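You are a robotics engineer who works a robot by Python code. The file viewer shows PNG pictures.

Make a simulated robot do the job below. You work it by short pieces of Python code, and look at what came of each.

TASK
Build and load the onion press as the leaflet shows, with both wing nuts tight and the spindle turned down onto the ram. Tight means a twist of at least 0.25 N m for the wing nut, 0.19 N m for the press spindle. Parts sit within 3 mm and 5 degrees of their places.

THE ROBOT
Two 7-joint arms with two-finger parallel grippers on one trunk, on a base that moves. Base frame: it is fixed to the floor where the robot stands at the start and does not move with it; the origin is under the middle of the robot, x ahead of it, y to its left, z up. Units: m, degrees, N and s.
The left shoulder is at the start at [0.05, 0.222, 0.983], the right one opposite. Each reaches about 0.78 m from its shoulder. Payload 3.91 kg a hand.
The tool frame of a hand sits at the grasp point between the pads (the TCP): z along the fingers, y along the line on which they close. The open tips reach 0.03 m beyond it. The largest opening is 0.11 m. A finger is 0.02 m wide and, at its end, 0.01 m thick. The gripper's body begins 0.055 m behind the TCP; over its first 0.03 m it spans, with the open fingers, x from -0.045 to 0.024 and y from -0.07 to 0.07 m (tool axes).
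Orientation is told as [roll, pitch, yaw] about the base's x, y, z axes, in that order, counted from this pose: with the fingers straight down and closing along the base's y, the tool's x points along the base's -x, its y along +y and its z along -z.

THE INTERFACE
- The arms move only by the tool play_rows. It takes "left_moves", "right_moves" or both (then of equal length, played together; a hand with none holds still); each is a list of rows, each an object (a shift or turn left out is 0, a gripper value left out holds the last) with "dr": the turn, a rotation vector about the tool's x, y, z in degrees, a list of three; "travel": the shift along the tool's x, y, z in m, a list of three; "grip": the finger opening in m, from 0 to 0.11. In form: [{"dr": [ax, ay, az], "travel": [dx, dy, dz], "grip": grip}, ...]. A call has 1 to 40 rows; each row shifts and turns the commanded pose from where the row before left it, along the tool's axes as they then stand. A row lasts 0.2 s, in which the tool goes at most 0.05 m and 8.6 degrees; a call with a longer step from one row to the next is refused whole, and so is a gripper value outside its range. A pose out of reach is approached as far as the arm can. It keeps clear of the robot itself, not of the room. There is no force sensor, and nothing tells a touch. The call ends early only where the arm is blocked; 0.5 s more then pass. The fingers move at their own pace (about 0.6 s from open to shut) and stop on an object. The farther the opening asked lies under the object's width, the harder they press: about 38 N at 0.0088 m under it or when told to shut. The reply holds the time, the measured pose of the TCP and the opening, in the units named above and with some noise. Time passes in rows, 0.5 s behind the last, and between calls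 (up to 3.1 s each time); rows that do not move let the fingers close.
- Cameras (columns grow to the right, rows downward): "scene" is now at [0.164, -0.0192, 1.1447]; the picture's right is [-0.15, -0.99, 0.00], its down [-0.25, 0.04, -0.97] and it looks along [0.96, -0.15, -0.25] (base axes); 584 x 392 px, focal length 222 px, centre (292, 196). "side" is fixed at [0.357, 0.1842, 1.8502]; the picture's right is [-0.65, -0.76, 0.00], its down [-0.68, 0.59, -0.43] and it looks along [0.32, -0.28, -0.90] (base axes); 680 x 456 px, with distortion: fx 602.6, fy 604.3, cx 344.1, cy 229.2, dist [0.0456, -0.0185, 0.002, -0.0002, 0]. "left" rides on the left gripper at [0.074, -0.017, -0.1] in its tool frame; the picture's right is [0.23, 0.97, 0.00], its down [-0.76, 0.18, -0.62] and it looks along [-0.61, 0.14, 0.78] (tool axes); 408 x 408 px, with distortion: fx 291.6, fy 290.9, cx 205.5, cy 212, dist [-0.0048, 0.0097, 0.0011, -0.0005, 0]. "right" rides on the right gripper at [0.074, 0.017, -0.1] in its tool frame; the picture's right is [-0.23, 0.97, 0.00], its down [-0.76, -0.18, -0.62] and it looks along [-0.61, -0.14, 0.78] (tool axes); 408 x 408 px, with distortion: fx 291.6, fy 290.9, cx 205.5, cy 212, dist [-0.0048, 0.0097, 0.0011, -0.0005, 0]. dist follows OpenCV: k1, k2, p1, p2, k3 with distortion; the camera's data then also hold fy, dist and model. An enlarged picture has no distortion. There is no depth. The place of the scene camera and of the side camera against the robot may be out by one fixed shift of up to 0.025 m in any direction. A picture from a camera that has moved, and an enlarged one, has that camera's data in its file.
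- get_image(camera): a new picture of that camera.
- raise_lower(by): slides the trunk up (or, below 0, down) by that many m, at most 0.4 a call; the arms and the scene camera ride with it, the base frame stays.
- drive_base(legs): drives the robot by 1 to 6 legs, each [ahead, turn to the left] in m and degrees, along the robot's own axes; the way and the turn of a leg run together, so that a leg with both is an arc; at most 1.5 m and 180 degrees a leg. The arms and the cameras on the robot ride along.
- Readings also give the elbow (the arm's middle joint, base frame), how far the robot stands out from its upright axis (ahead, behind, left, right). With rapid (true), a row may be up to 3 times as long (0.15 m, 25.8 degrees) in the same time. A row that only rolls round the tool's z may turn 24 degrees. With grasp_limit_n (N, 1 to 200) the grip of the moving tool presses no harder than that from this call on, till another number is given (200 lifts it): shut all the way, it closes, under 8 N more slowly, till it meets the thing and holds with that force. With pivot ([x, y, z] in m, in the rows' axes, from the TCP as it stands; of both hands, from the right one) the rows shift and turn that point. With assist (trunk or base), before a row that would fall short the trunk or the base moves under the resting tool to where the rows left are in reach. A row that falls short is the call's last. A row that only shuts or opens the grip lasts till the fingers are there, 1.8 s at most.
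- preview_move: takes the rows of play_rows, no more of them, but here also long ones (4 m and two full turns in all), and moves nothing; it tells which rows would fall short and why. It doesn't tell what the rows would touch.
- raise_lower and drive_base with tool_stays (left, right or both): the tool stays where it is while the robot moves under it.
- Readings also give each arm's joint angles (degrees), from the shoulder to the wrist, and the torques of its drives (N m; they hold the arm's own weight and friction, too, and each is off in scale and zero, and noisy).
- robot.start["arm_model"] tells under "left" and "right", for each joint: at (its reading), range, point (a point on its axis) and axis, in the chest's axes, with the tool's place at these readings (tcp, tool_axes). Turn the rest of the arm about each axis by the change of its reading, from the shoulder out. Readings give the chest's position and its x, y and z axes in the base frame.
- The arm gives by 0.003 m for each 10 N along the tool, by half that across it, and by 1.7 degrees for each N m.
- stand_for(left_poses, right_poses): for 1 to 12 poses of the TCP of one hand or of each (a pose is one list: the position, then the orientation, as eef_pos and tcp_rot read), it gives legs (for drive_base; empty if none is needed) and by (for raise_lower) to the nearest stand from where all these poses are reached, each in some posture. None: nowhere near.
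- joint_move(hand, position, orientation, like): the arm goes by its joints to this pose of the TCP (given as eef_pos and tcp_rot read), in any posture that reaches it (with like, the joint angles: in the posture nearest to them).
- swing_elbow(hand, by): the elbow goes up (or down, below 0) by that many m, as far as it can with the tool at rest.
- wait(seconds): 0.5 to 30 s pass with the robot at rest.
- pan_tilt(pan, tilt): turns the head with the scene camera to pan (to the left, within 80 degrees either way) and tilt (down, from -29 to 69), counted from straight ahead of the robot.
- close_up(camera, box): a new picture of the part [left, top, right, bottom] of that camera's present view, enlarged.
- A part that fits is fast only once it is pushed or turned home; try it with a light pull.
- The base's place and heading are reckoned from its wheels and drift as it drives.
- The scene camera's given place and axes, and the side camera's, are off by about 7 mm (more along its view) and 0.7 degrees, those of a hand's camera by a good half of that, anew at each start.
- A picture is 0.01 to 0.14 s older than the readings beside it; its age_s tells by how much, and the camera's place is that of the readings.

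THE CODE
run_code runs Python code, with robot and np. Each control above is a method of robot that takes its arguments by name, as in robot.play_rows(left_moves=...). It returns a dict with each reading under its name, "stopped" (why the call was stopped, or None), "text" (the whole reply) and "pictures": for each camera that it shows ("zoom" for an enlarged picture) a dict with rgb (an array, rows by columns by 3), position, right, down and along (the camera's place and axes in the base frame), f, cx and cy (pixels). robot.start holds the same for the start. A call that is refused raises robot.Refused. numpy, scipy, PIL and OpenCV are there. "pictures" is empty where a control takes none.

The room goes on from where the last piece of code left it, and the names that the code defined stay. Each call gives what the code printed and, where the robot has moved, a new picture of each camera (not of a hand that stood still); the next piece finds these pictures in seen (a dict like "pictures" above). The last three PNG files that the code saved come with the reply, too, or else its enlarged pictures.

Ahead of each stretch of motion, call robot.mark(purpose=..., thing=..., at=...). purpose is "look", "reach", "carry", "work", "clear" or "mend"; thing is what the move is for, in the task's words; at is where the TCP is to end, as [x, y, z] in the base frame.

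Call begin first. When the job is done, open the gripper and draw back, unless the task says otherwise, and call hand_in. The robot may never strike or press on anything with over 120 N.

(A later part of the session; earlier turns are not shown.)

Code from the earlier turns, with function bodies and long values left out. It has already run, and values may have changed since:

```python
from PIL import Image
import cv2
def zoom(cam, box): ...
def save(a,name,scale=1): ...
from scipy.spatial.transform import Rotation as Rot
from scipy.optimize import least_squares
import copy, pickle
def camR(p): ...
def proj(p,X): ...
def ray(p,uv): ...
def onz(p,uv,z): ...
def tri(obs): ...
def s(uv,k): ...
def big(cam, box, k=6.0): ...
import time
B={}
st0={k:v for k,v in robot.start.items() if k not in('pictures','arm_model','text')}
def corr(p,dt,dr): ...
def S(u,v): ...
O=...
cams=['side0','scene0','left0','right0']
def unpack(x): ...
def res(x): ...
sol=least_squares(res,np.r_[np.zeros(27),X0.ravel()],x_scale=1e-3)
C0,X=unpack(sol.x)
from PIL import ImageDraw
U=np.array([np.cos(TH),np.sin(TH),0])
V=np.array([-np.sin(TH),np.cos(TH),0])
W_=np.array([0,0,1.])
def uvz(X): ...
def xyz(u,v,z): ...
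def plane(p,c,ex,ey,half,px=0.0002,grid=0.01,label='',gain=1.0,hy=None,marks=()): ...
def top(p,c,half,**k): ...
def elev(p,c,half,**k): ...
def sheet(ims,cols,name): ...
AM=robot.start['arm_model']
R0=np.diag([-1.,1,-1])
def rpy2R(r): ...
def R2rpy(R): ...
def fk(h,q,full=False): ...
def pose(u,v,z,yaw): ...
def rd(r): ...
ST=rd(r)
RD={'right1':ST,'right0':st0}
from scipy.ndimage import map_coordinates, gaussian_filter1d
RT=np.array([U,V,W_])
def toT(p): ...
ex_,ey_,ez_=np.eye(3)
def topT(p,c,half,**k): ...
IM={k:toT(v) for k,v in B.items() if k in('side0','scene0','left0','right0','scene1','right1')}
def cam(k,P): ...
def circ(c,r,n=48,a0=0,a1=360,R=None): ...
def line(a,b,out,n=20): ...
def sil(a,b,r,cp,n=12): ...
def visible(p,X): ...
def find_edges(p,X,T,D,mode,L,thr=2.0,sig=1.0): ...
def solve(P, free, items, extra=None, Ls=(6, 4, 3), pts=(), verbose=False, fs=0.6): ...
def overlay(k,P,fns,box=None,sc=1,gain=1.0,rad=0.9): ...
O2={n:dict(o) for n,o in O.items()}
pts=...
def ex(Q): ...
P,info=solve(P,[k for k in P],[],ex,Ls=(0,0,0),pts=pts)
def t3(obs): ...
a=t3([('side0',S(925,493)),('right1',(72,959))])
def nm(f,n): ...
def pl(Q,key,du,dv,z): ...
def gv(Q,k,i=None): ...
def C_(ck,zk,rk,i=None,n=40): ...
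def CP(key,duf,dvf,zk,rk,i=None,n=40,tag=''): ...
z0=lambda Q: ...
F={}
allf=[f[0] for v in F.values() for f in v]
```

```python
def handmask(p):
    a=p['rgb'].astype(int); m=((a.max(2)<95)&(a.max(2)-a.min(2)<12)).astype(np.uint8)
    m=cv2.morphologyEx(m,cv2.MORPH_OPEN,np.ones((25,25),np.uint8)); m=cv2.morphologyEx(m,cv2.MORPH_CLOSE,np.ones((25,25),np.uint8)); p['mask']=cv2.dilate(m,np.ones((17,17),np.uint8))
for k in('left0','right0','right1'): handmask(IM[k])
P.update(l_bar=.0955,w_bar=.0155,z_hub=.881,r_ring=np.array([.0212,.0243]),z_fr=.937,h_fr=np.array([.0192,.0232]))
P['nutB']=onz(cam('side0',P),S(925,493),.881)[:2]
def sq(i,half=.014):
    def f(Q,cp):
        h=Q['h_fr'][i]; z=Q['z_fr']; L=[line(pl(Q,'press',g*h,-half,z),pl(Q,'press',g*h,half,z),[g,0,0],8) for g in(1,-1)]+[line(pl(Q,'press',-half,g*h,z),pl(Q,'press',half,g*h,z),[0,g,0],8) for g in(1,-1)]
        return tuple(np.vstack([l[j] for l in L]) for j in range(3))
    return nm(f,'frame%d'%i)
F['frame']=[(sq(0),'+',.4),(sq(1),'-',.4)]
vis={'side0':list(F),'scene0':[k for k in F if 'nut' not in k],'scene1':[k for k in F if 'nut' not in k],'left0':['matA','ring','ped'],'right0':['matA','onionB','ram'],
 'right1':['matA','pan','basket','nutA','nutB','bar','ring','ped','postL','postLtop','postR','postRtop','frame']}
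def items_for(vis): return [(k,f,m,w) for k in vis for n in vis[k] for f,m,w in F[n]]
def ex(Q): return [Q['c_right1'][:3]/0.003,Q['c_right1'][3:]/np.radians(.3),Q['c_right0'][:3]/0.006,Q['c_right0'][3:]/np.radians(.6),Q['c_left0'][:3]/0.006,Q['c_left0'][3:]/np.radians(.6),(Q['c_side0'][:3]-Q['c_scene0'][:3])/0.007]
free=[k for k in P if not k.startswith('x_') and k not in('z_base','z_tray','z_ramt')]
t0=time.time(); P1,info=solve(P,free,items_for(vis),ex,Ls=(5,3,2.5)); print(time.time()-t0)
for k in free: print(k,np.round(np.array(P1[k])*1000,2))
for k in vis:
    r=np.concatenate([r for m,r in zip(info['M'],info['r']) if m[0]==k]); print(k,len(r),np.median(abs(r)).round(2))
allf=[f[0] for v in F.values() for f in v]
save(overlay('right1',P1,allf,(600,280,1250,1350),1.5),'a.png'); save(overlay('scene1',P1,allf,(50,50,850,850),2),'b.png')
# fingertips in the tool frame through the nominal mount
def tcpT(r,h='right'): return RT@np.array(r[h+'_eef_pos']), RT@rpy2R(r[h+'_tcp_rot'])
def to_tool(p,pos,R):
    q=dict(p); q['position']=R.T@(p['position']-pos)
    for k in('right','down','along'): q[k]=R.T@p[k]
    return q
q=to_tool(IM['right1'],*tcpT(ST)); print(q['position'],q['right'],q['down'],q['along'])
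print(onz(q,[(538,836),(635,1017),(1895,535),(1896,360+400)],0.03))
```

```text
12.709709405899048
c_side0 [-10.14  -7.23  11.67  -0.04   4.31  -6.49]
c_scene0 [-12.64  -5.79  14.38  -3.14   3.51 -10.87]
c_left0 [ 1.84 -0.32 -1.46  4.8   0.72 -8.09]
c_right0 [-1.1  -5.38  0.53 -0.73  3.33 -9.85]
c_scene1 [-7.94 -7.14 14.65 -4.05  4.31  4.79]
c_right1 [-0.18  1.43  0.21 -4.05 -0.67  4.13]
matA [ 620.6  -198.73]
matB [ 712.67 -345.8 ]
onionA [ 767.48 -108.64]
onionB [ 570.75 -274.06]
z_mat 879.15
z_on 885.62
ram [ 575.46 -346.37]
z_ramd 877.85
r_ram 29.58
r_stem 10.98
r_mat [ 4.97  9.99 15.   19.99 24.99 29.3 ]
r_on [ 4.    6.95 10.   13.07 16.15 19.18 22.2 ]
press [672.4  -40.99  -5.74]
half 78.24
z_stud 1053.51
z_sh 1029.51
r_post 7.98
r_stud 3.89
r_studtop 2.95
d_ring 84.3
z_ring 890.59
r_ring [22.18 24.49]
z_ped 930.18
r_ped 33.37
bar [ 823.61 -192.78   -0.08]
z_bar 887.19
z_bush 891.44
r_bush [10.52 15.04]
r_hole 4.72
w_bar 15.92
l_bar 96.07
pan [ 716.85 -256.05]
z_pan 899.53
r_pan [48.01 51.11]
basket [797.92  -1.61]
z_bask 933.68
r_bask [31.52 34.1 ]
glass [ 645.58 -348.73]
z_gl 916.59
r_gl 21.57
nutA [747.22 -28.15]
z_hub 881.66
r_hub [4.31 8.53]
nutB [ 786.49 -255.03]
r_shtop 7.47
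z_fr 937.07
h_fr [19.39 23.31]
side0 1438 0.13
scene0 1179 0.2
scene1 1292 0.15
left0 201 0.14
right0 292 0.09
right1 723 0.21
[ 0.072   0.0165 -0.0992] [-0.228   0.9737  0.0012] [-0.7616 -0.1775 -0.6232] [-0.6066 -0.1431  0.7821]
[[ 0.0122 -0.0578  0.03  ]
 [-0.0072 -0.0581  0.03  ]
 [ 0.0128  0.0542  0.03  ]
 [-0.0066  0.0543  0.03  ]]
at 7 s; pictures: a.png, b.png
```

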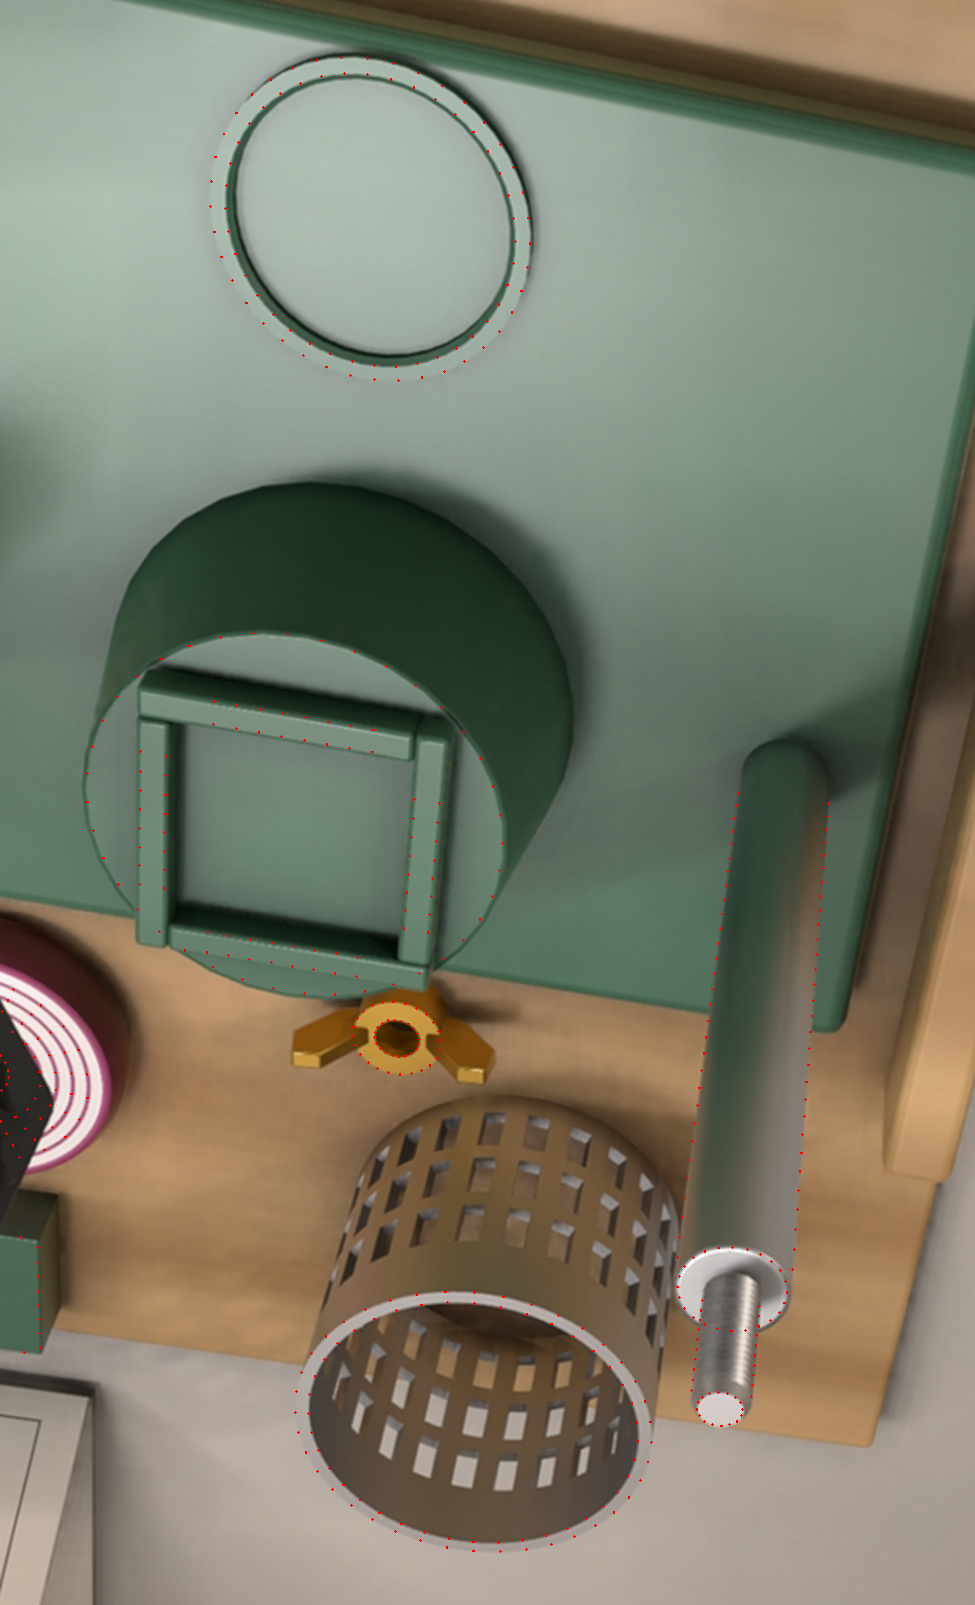

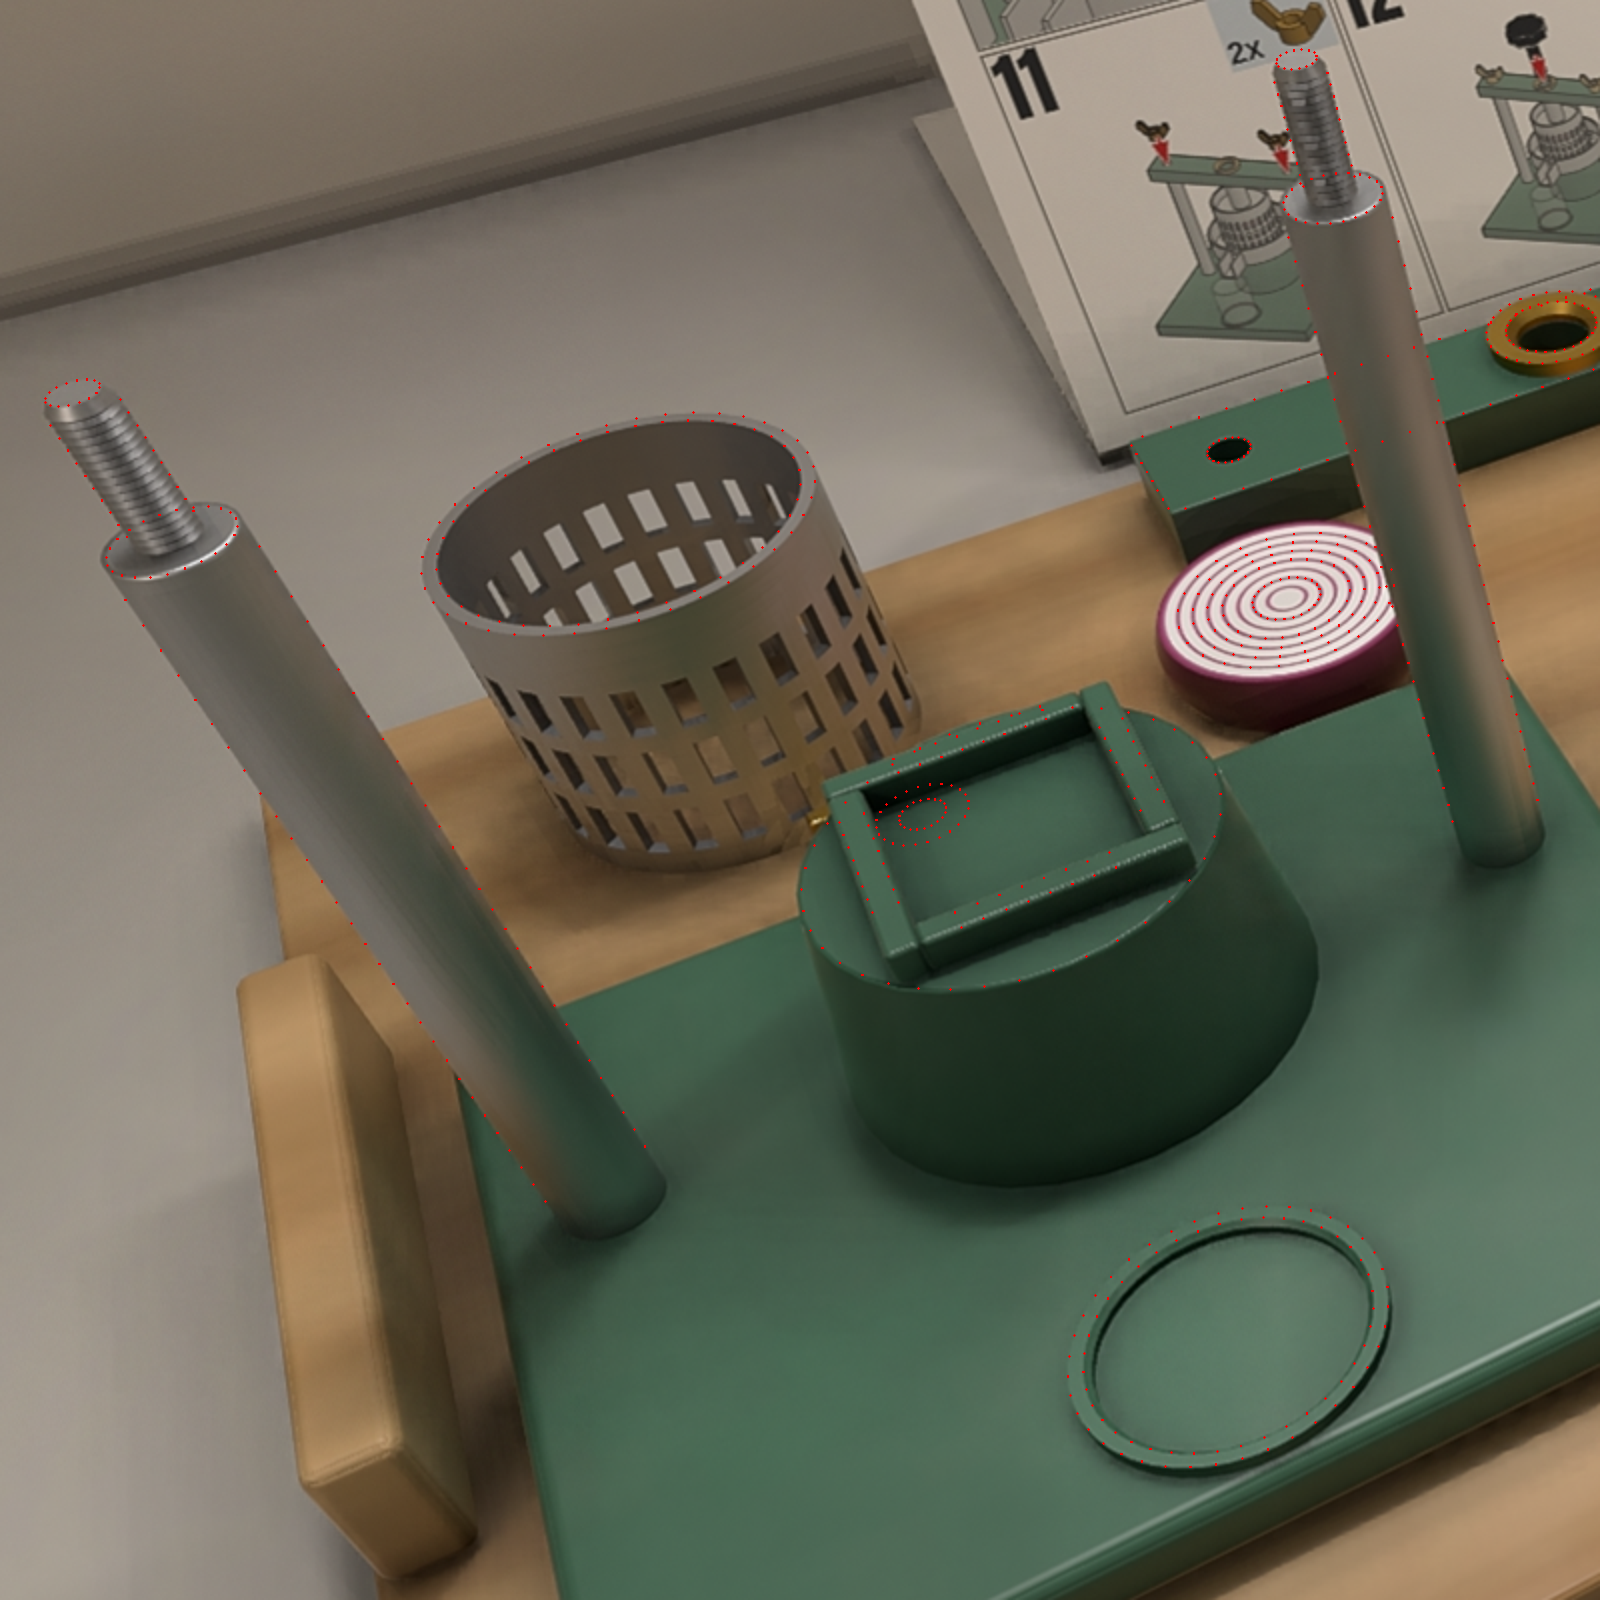

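```python
P=P1; P['z_tray']=P['z_bar']-.016; P['z_base']=P['z_bar']
def Ryaw(psi): return Rot.from_euler('z',psi,degrees=True).as_matrix()@R0
def yaw_of(R): return R2rpy(R)[2]
p_,R_=tcpT(ST); CMD={'p':p_.copy(),'yaw':yaw_of(R_),'tilt':np.zeros(3),'grip':0.11,'R':Ryaw(yaw_of(R_))}
print(CMD)
def plan(wps,win=0.5,cmd=None):
    c=cmd or CMD; K=[np.r_[c['p'],c['yaw'],c['grip'],c['tilt']]]; T=[0.]
    for w in wps:
        k=K[-1].copy()
        if 'p' in w: k[:3]=w['p']
        if 'd' in w: k[:3]+=w['d']
        if 'z' in w: k[2]=w['z']
        if 'yaw' in w: k[3]=w['yaw']
        if 'grip' in w: k[4]=w['grip']
        if 'tilt' in w: k[5:]=w['tilt']
        dt=max(np.linalg.norm(k[:3]-K[-1][:3])/w.get('v',0.2),abs(k[3]-K[-1][3])/w.get('w',41.),w.get('t',0.05))
        K.append(k); T.append(T[-1]+dt)
    K=np.array(K); T=np.array(T); n=int(np.ceil((T[-1]+win)/0.2-1e-6)); sc=n*0.2/(T[-1]+win); T=T*sc; w_=win*sc
    out=[]
    for i in range(1,n+1):
        ts=i*0.2-np.linspace(0,w_,21); out.append([np.interp(ts,T,K[:,j]).mean() for j in range(K.shape[1])])
    return np.array(out)
def poseR(k): return Rot.from_rotvec(np.radians(k[5:8])).as_matrix()@Ryaw(k[3])
def rows_of(K,cmd=None):
    c=cmd or CMD; p,R,g=c['p'],c['R'],c['grip']; rows=[]
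    for k in K:
        R2=poseR(k); row={'travel':[round(float(x),6) for x in R.T@(k[:3]-p)],'dr':[round(float(x),4) for x in Rot.from_matrix(R.T@R2).as_rotvec(degrees=True)]}
        if abs(k[4]-g)>0.0031 or (k is K[-1] or np.allclose(k[4],K[-1][4])) and abs(k[4]-g)>1e-5: row['grip']=round(float(np.clip(k[4],0,.11)),4); g=k[4]
        rows.append(row); p,R=k[:3],R2
    return rows
LOG=[]
def status(r):
    p,R=tcpT(r); e=R2rpy(R)
    print('t %.1f stop %s | tcp'%(r['time_s'],r['stopped']),np.round(p*1000,1),'rpy',e.round(1),'| cmd',np.round(CMD['p']*1000,1),round(CMD['yaw'],1),'| open',r['right_opening'],'\n   q',r['right_joint angles'],'tau',r['right_joint torques'],'chest z',r['chest position'][2])
def play(K,quiet=False,**kw):
    global ST
    for i in range(0,len(K),40):
        k=K[i:i+40]; r=robot.play_rows(right_moves=rows_of(k),**kw); e=k[-1]
        CMD.update(p=e[:3].copy(),yaw=float(e[3]),grip=float(e[4]),tilt=e[5:8].copy(),R=poseR(e)); ST=rd(r); LOG.append((copy.deepcopy(CMD),ST))
        if not quiet or r['stopped']: status(r)
        if r['stopped']: print(r['text']); raise RuntimeError('stopped')
    return r
def go(wps,win=0.5,**kw): return play(plan(wps,win),**kw)
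def prev(wps,win=0.5):
    K=plan(wps,win); r=robot.preview_move(right_moves=rows_of(K)[:40]); print(len(K),'rows;',r['text']); return r
def mark(purpose,thing,p): robot.mark(purpose=purpose,thing=thing,at=[round(float(x),4) for x in RT.T@np.array(p)])
wp=[dict(p=[*P['glass'],1.03],yaw=-90,grip=0.066),dict(z=0.975,v=0.1)]
r=prev(wp); print(rd(r))
```

```text
{'p': array([0.5146, 0.0356, 1.2028]), 'yaw': np.float64(23.900000000000002), 'tilt': array([0., 0., 0.]), 'grip': 0.11, 'R': array([[-0.9143, -0.4051,  0.    ],
       [-0.4051,  0.9143,  0.    ],
       [ 0.    ,  0.    , -1.    ]])}
20 rows; right hand would fall short: row 12, 13, 14 (row 12: joint 1, 6 at its end (1 is at the shoulder); short by 0.017 m and 4.0 degrees; another posture of the arm reaches the last pose; with assist the robot looks for a place from which the rows are in reach)
{'stopped': None, 'right hand would fall short': 'row 12, 13, 14 (row 12: joint 1, 6 at its end (1 is at the shoulder); short by 0.017 m and 4.0 degrees; another posture of the arm reaches the last pose; with assist the robot looks for a place from which the rows are in reach)'}
at 7 s; pictures: scene, side
```

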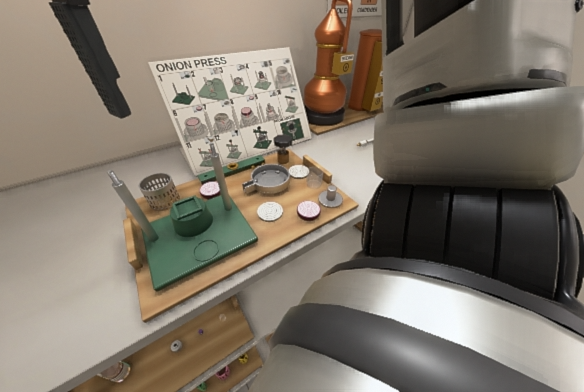

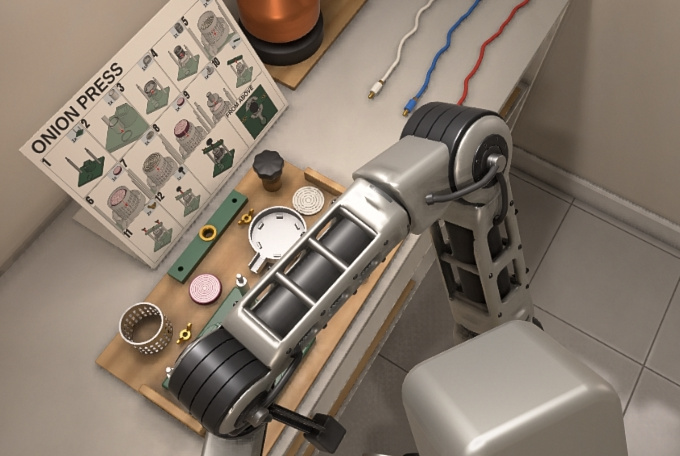

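```python
CH_R=RT@np.array(ST['chest axes']).T; CH_P=RT@np.array(ST['chest position']); print(CH_P)
RNG=np.array(AM['right']['range'])
def fkT(q,dz=0):
    p,R,ax,pt=fk('right',q,True); return CH_P+[0,0,dz]+CH_R@p,CH_R@R,ax@CH_R.T,CH_P+[0,0,dz]+pt@CH_R.T
def swivel(pt):
    S_,E,W=pt[1],pt[3],pt[5]; n=(W-S_)/np.linalg.norm(W-S_); up=ez_-n*n[2]; up/=np.linalg.norm(up); rt=np.cross(n,up); e=E-S_
    return np.degrees(np.arctan2(e@rt,e@up))   # 0 up, 90 right, 180 down
def ik(p,R,sw,q0,dz=0):
    def f(q):
        pp,RR,ax,pt=fkT(q,dz); return np.r_[(pp-p)*1000,Rot.from_matrix(RR@R.T).as_rotvec(degrees=True)*3,((swivel(pt)-sw+180)%360-180)]
    s_=least_squares(f,q0); return s_.x,s_.cost
q0=np.array(ST['right_joint angles']); print(swivel(fkT(q0)[3]),fkT(q0)[0],fkT(q0)[3][1])
keys={'glass':([*P['glass'],.93],-90),'glassUp':([*P['glass'],1.03],-90),'ram':([*P['ram'],.925],-90),'knob':([.789,-.34,.965],-90),'pan':([*P['pan'],.917],-150),'bar':([*P['bar'][:2],.905],-90),'basket':([*P['basket'],.94],-90),'ring':([.588,-.04,.945],-90),'cen':([.672,-.041,1.035],-90),'postL':([.673,.037,1.08],-90),'postR':([.672,-.119,1.08],-90),'top':([.672,-.041,1.17],-90)}
for n,(p,y) in keys.items():
    q=q0.copy(); s_=n
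    for sw in(30,45,60,75,90,105,120):
        q,c=ik(np.array(p),Ryaw(y),sw,q); ok=(q>=RNG[:,0]).all() and (q<=RNG[:,1]).all() and c<1
        s_+='\n   %d %s %s'%(sw,q.round(0),'' if ok else 'X')
    print(s_)
```

```text
[0.1742 0.0114 1.1331]
45.96099774595482 [0.5142 0.0351 1.2028] [ 0.3103 -0.1713  1.1331]
glass
   30 [ 173.   48. -219.  107.  -47.   43.  -81.] X
   45 [ 186.   57. -220.  107.  -62.   53.  -72.] X
   60 [ 203.   66. -225.  107.  -73.   65.  -66.] X
   75 [ 230.   73. -242.  107.  -83.   77.  -64.] X
   90 [ 275.   76. -276.  107.  -92.   89.  -63.] X
   105 [ 314.   71. -305.  107. -100.  101.  -64.] X
   120 [ 338.   63. -317.  107. -110.  113.  -68.] X
glassUp
   30 [ 182.   37. -219.  105.  -36.   57.  -89.] X
   45 [ 191.   46. -216.  105.  -49.   65.  -79.] X
   60 [ 202.   56. -215.  105.  -61.   75.  -72.] X
   75 [ 216.   65. -218.  105.  -71.   86.  -67.] X
   90 [ 239.   74. -230.  105.  -80.   98.  -64.] X
   105 [ 287.   79. -267.  105.  -88.  110.  -62.] X
   120 [ 337.   75. -307.  105.  -97.  122.  -63.] X
ram
   30 [ 185.   44. -232.  122.  -55.   37.  -77.] X
   45 [ 201.   52. -236.  122.  -69.   49.  -67.] X
   60 [ 221.   58. -244.  122.  -78.   62.  -63.] X
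   75 [ 245.   62. -258.  122.  -86.   75.  -61.] X
   90 [ 274.   63. -276.  122.  -93.   88.  -61.] X
   105 [ 300.   60. -292.  122. -100.  102.  -62.] X
   120 [ 321.   54. -302.  122. -108.  115.  -66.] X
knob
   30 [ 142.   49. -188.   68.  -34.   63.  -91.] X
   45 [ 142.   58. -176.   68.  -49.   69.  -84.] X
   60 [ 139.   66. -161.   68.  -63.   76.  -79.] X
   75 [ 127.   73. -137.   68.  -76.   84.  -76.] 
   90 [ 99.  77. -97.  68. -89.  92. -75.] 
   105 [  67.   74.  -53.   68. -101.  100.  -76.] 
   120 [  50.   68.  -25.   68. -114.  109.  -78.] 
pan
   30 [ 149.   46. -191.   98.  -44.   46.   -9.] X
   45 [ 151.   57. -183.   98.  -60.   55.   -0.] X
   60 [ 150.   68. -172.   98.  -72.   65.    5.] X
   75 [ 138.   78. -150.   98.  -83.   76.    8.] X
   90 [ 69.  83. -72.  98. -93.  88.   8.] 
   105 [  27.   75.  -20.   98. -103.   99.    7.] 
   120 [  20.   64.   -4.   98. -113.  110.    3.] 
bar
   30 [ 120.   39. -167.   65.  -36.   58.  -74.] X
   45 [ 117.   46. -152.   65.  -52.   63.  -67.] X
   60 [ 109.   53. -134.   65.  -66.   70.  -62.] 
   75 [  98.   57. -112.   65.  -80.   78.  -60.] 
   90 [ 83.  58. -86.  65. -92.  86. -59.] 
   105 [  69.   56.  -62.   65. -105.   95.  -60.] 
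   120 [  59.   51.  -41.   65. -118.  102.  -63.] 
basket
   30 [ 119.   19. -156.   65.  -35.   62.  -53.] X
   45 [ 114.   26. -142.   65.  -50.   67.  -46.] 
   60 [ 108.   32. -126.   65.  -64.   74.  -42.] 
   75 [  99.   35. -108.   65.  -77.   82.  -39.] 
   90 [ 90.  37. -90.  65. -90.  90. -38.] 
   105 [  80.   35.  -72.   65. -103.   98.  -39.] 
   120 [  72.   32.  -54.   65. -116.  105.  -42.] 
ring
   30 [ 147.   25. -163.  125.  -52.   39.  -19.] X
   45 [ 141.   37. -153.  125.  -66.   51.  -10.] X
   60 [ 131.   48. -138.  125.  -75.   63.   -4.] 
   75 [ 114.   56. -118.  125.  -83.   77.   -2.] 
   90 [ 90.  59. -90. 125. -90.  90.  -1.] 
   105 [ 66.  56. -62. 125. -96. 104.  -1.] 
   120 [  50.   48.  -42.  125. -104.  117.   -4.] X
cen
   30 [ 151.   25. -164.  103.  -35.   58.  -42.] X
   45 [ 146.   35. -152.  103.  -49.   66.  -32.] X
   60 [ 138.   45. -136.  103.  -60.   76.  -25.] 
   75 [ 124.   52. -116.  103.  -70.   87.  -20.] 
   90 [105.  55. -92. 103. -79.  98. -17.] 
   105 [ 86.  52. -67. 103. -88. 110. -15.] 
   120 [ 71.  46. -46. 103. -97. 122. -16.] X
postL
   30 [ 147.   17. -152.   91.  -31.   68.  -37.] X
   45 [ 140.   26. -139.   91.  -44.   74.  -28.] 
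   60 [ 131.   33. -124.   91.  -56.   83.  -21.] 
   75 [ 120.   38. -107.   91.  -67.   92.  -16.] 
   90 [107.  39. -88.  91. -77. 102. -12.] 
   105 [ 94.  37. -69.  91. -87. 113. -11.] 
   120 [ 83.  32. -52.  91. -97. 124. -11.] X
postR
   30 [ 165.   28. -177.  104.  -31.   64.  -55.] X
   45 [ 163.   40. -166.  104.  -44.   71.  -45.] X
   60 [ 157.   50. -152.  104.  -55.   80.  -37.] X
   75 [ 144.   60. -133.  104.  -65.   91.  -31.] 
   90 [ 122.   65. -103.  104.  -73.  102.  -27.] 
   105 [ 94.  64. -69. 104. -81. 114. -24.] 
   120 [ 74.  58. -42. 104. -90. 126. -23.] X
top
   30 [ 161.   22. -162.   89.  -26.   80.  -49.] X
   45 [ 157.   31. -148.   89.  -38.   86.  -40.] X
   60 [ 149.   39. -133.   89.  -48.   93.  -32.] 
   75 [ 137.   45. -114.   89.  -58.  101.  -26.] 
   90 [123.  47. -93.  89. -67. 111. -21.] 
   105 [108.  46. -71.  89. -76. 121. -17.] X
   120 [ 95.  41. -52.  89. -86. 132. -15.] X
at 7 s; pictures: none, as the robot has not moved
```

```python
for sw in(80,85,90,95):
    q,c=ik(np.array([*P['glass'],1.0]),Ryaw(-90),sw,np.array([90,104,-95,106,-80,95,-64.])); print(sw,q.round(0),c<1)
qh,c=ik(np.array([*P['glass'],1.0]),Ryaw(-90),85,np.array([90,104,-95,106,-80,95,-64.]))
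for s_ in np.linspace(0,1,11):
    p,R,ax,pt=fkT(q0+(qh-q0)*s_); print(round(s_,1),p.round(3),'tip',(p+.03*R[:,2]).round(3),R2rpy(R).round(0),'elbow',pt[3].round(2))
```

```text
80 [ 47. 110. -48. 106. -77.  87. -65.] True
85 [ 57. 107. -55. 106. -80.  91. -64.] True
90 [ 69. 105. -63. 106. -83.  95. -63.] True
95 [ 84. 104. -75. 106. -86.  99. -63.] True
0.0 [0.514 0.035 1.203] tip [0.514 0.035 1.173] [-0.  0. 24.] elbow [ 0.46 -0.25  1.38]
0.1 [0.533 0.032 1.186] tip [0.531 0.035 1.156] [ 6.  3. 20.] elbow [ 0.5  -0.27  1.34]
0.2 [0.556 0.023 1.167] tip [0.551 0.028 1.138] [12.  7. 14.] elbow [ 0.53 -0.29  1.3 ]
0.3 [0.582 0.007 1.145] tip [0.576 0.015 1.117] [17. 11.  6.] elbow [ 0.54 -0.31  1.25]
0.4 [ 0.609 -0.019  1.118] tip [ 0.602 -0.009  1.091] [19. 16. -4.] elbow [ 0.54 -0.34  1.21]
0.5 [ 0.633 -0.054  1.088] tip [ 0.626 -0.042  1.061] [ 18.  20. -17.] elbow [ 0.53 -0.37  1.17]
0.6 [ 0.651 -0.1    1.056] tip [ 0.646 -0.087  1.029] [ 15.  22. -32.] elbow [ 0.51 -0.39  1.15]
0.7 [ 0.662 -0.155  1.026] tip [ 0.659 -0.143  0.999] [ 10.  22. -48.] elbow [ 0.48 -0.42  1.14]
0.8 [ 0.664 -0.218  1.004] tip [ 0.662 -0.208  0.975] [  4.  18. -63.] elbow [ 0.44 -0.44  1.14]
0.9 [ 0.658 -0.284  0.994] tip [ 0.657 -0.279  0.964] [  1.  10. -78.] elbow [ 0.41 -0.45  1.15]
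1.0 [ 0.646 -0.349  1.   ] tip [ 0.646 -0.349  0.97 ] [ -0.   0. -90.] elbow [ 0.38 -0.46  1.18]
at 7 s; pictures: none, as the robot has not moved
```

```python
def boxpts(x,y,z,st=0.008):
    g=np.meshgrid(*[np.linspace(a,b,max(2,int((b-a)/st)+1)) for a,b in(x,y,z)]); return np.stack([a.ravel() for a in g],1)
def handpts(g):
    L=[boxpts((-.01,.01),(g/2,g/2+.010),(0.008,.03),.005),boxpts((-.01,.01),(-g/2-.010,-g/2),(0.008,.03),.005),
       boxpts((-.012,.012),(g/2,g/2+.015),(-.055,.008)),boxpts((-.012,.012),(-g/2-.015,-g/2),(-.055,.008)),
       boxpts((-.045,.024),(-.07,.07),(-.085,-.055)),boxpts((.055,.095),(-.003,.037),(-.125,-.085))]
    return np.vstack(L)
def dcyl(X,c,r,z1):
    a=np.hypot(X[:,0]-c[0],X[:,1]-c[1])-r; b=X[:,2]-z1
    return np.where((a>0)&(b>0),np.hypot(a,b),np.maximum(a,b)).min()
def obst():
    o={}
    for n,g in(('L',1),('R',-1)):
        c=pl(P,'press',0,g*P['half'],0); o['post'+n]=(c,.008,P['z_sh']); o['stud'+n]=(c,.004,P['z_stud'])
    o['knob']=((.789,-.34),.027,.953); o['ped']=(P['press'],.04,.937)
    return o
def clear(poses,extra={},skip=()):
    o={**obst(),**extra}; out={}
    for p,R,g in poses:
        X_=p+handpts(g)@R.T
        for n,(c,r,z1) in o.items():
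            if n not in skip: out[n]=min(out.get(n,9),dcyl(X_,c,r,z1))
        nl=np.array([-.872,0,.489]); m=(X_[:,1]<-.08)&(X_[:,1]>-.52)&(X_[:,2]<1.14)
        if m.any(): out['leaflet']=min(out.get('leaflet',9),((X_[m]-[.871,0,.864])@nl).min())
    return {k:round(v*1000) for k,v in out.items() if v<0.05}
def clearK(K,**k):
    K0=np.vstack([np.r_[CMD['p'],CMD['yaw'],CMD['grip'],CMD['tilt']],K]); KK=[a+(b-a)*s_ for a,b in zip(K0[:-1],K0[1:]) for s_ in(1/3,2/3,1)]
    return clear([(k_[:3],poseR(k_),k_[4]) for k_ in KK],**k)
for z in(1.08,1.10,1.12):
  for sw in(80,88):
    qh,c=ik(np.array([*P['glass'],z]),Ryaw(-90),sw,np.array([60,104,-60,106,-80,95,-64.]))
    print(z,sw,qh.round(0),clear([(*fkT(q0+(qh-q0)*s_)[:2],.11) for s_ in np.linspace(0,1,41)]))
for wp in ([dict(p=[.56,-.2,1.04],yaw=-45),dict(p=[*P['glass'],0.99],yaw=-90,grip=0.066),dict(z=0.96,v=0.1)],
           [dict(p=[.54,-.1,1.04],yaw=-15),dict(p=[*P['glass'],0.99],yaw=-90,grip=0.066),dict(z=0.96,v=0.1)]):
    prev(wp); print(clearK(plan(wp)))
```

```text
1.08 80 [ 35. 115. -28. 101. -68.  95. -67.] {'postR': 19, 'studR': 12}
1.08 88 [ 43. 109. -30. 101. -73. 101. -65.] {'postR': 25, 'studR': 16}
1.1 80 [ 32. 116. -24.  99. -66.  97. -68.] {'postR': 28, 'studR': 14}
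1.1 88 [ 38. 111. -24.  99. -71. 103. -66.] {'postR': 35, 'studR': 18}
1.12 80 [ 29. 117. -19.  97. -65.  99. -69.] {'postR': 37, 'studR': 20}
1.12 88 [ 34. 112. -18.  97. -69. 105. -66.] {'postR': 44, 'studR': 25}
18 rows; every row is in reach
{}
19 rows; every row is in reach
{'postR': 45, 'studR': 39}
at 7 s; pictures: scene, side
```

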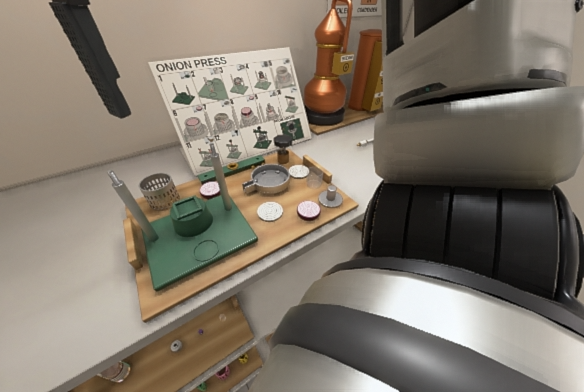

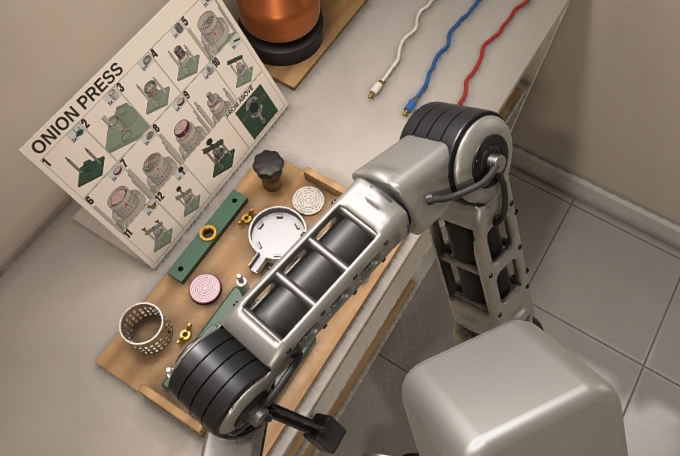

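```python
def prevlong(L):
    K=np.array([[*p,y,CMD['grip'],0,0,0] for p,y in L]); r=robot.preview_move(right_moves=rows_of(K)); print(r['text'])
g_=P['glass']; ring=pl(P,'press',-P['d_ring'],0,0)[:2]; cen=P['press'][:2]
prevlong([([.56,-.2,1.04],-45),([*g_,.99],-90),([*g_,.925],-90),([*g_,1.0],-90),([.56,-.2,1.02],-90),([*ring,1.0],-90),([*ring,.94],-90),([*ring,1.05],-90),([.60,-.12,1.1],-110),([*P['pan'],1.0],-150),([*P['pan'],.915],-150),([*P['pan'],1.125],-130),([*cen,1.125],-60),([*cen,.975],-60),([*cen,1.06],-60),([*P['basket'],1.0],-90),([*P['basket'],.94],-90),([*P['basket'],1.04],-90),([*cen,1.04],-90),([*cen,1.01],-90),([*cen,1.11],-90),([*P['matA'],1.1],-90),([*P['matA'],.905],-90),([*P['matA'],1.1],-90),([*cen,1.1],-90),([*P['matB'],1.1],-90),([*P['matB'],.905],-90)])
```

```text
every row is in reach
at 7 s; pictures: scene, side
```

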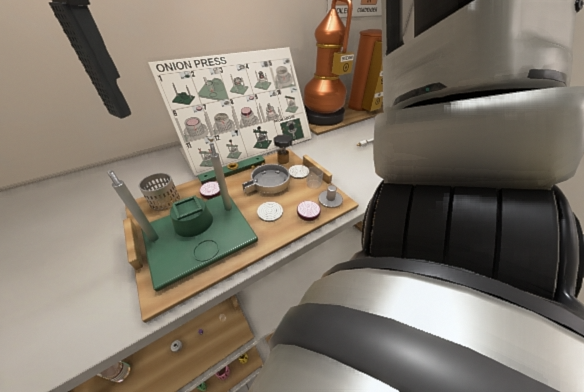

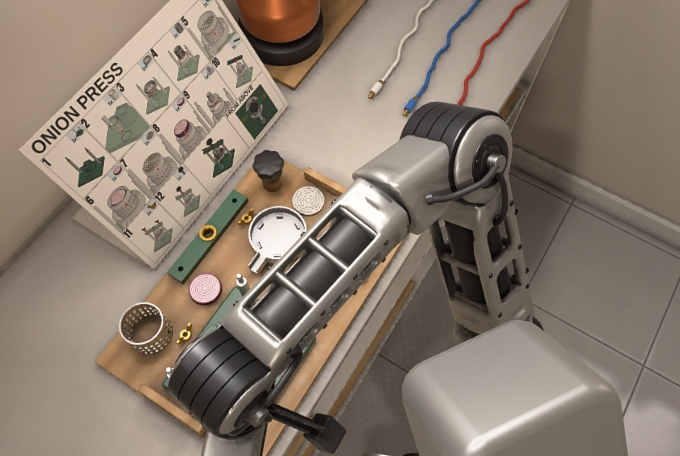

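```python
mark("reach","the glass",[*g_,.927])
wp=[dict(p=[.56,-.2,1.04],yaw=-45),dict(p=[*g_,0.995],yaw=-90,grip=0.066),dict(z=0.962,v=0.1)]
go(wp)
def snap(n,hbox=(0,0,408,295),sbox=None,side=None):
    if hbox is not None:
        k='right%d'%n; IM[k]=toT(big('right',hbox)); handmask(IM[k]); RD[k]=ST; P['c_'+k]=np.zeros(6); CM[k]=copy.deepcopy(CMD)
    if sbox is not None:
        k='scene%d'%n; IM[k]=toT(big('scene',sbox)); P['c_'+k]=P['c_scene1'].copy(); RD[k]=ST; CM[k]=copy.deepcopy(CMD)
    if side is not None:
        k='side%d'%n; IM[k]=toT(big('side',side)); P['c_'+k]=P['c_side0'].copy(); RD[k]=ST; CM[k]=copy.deepcopy(CMD)
CM={}
snap(2,sbox=(95,60,380,325))
print(IM['scene2']['position'],IM['scene1']['position'],IM['scene2']['along'],IM['scene1']['along'])
allf=[f[0] for v in F.values() for f in v]
save(overlay('right2',P,allf,sc=0.7),'a.png'); save(overlay('scene2',P,allf),'b.png')
```

```text
t 11.2 stop None | tcp [ 644.3 -348.6  960.5] rpy [ -0.1   0.  -90.1] | cmd [ 645.6 -348.7  962. ] -90.0 | open 0.0661 
   q [123.5, 105.8, -112.6, 107.0, -95.5, 102.0, -63.5] tau [2.78, -5.58, 6.4, 1.13, 0.0, 0.06, -0.03] chest z 1.1352
[ 0.3008 -0.032   1.2392] [ 0.3008 -0.0319  1.237 ] [ 0.6152 -0.4156 -0.6699] [ 0.6151 -0.4157 -0.6699]
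at 11 s; pictures: scene, right, side, a.png, b.png
```

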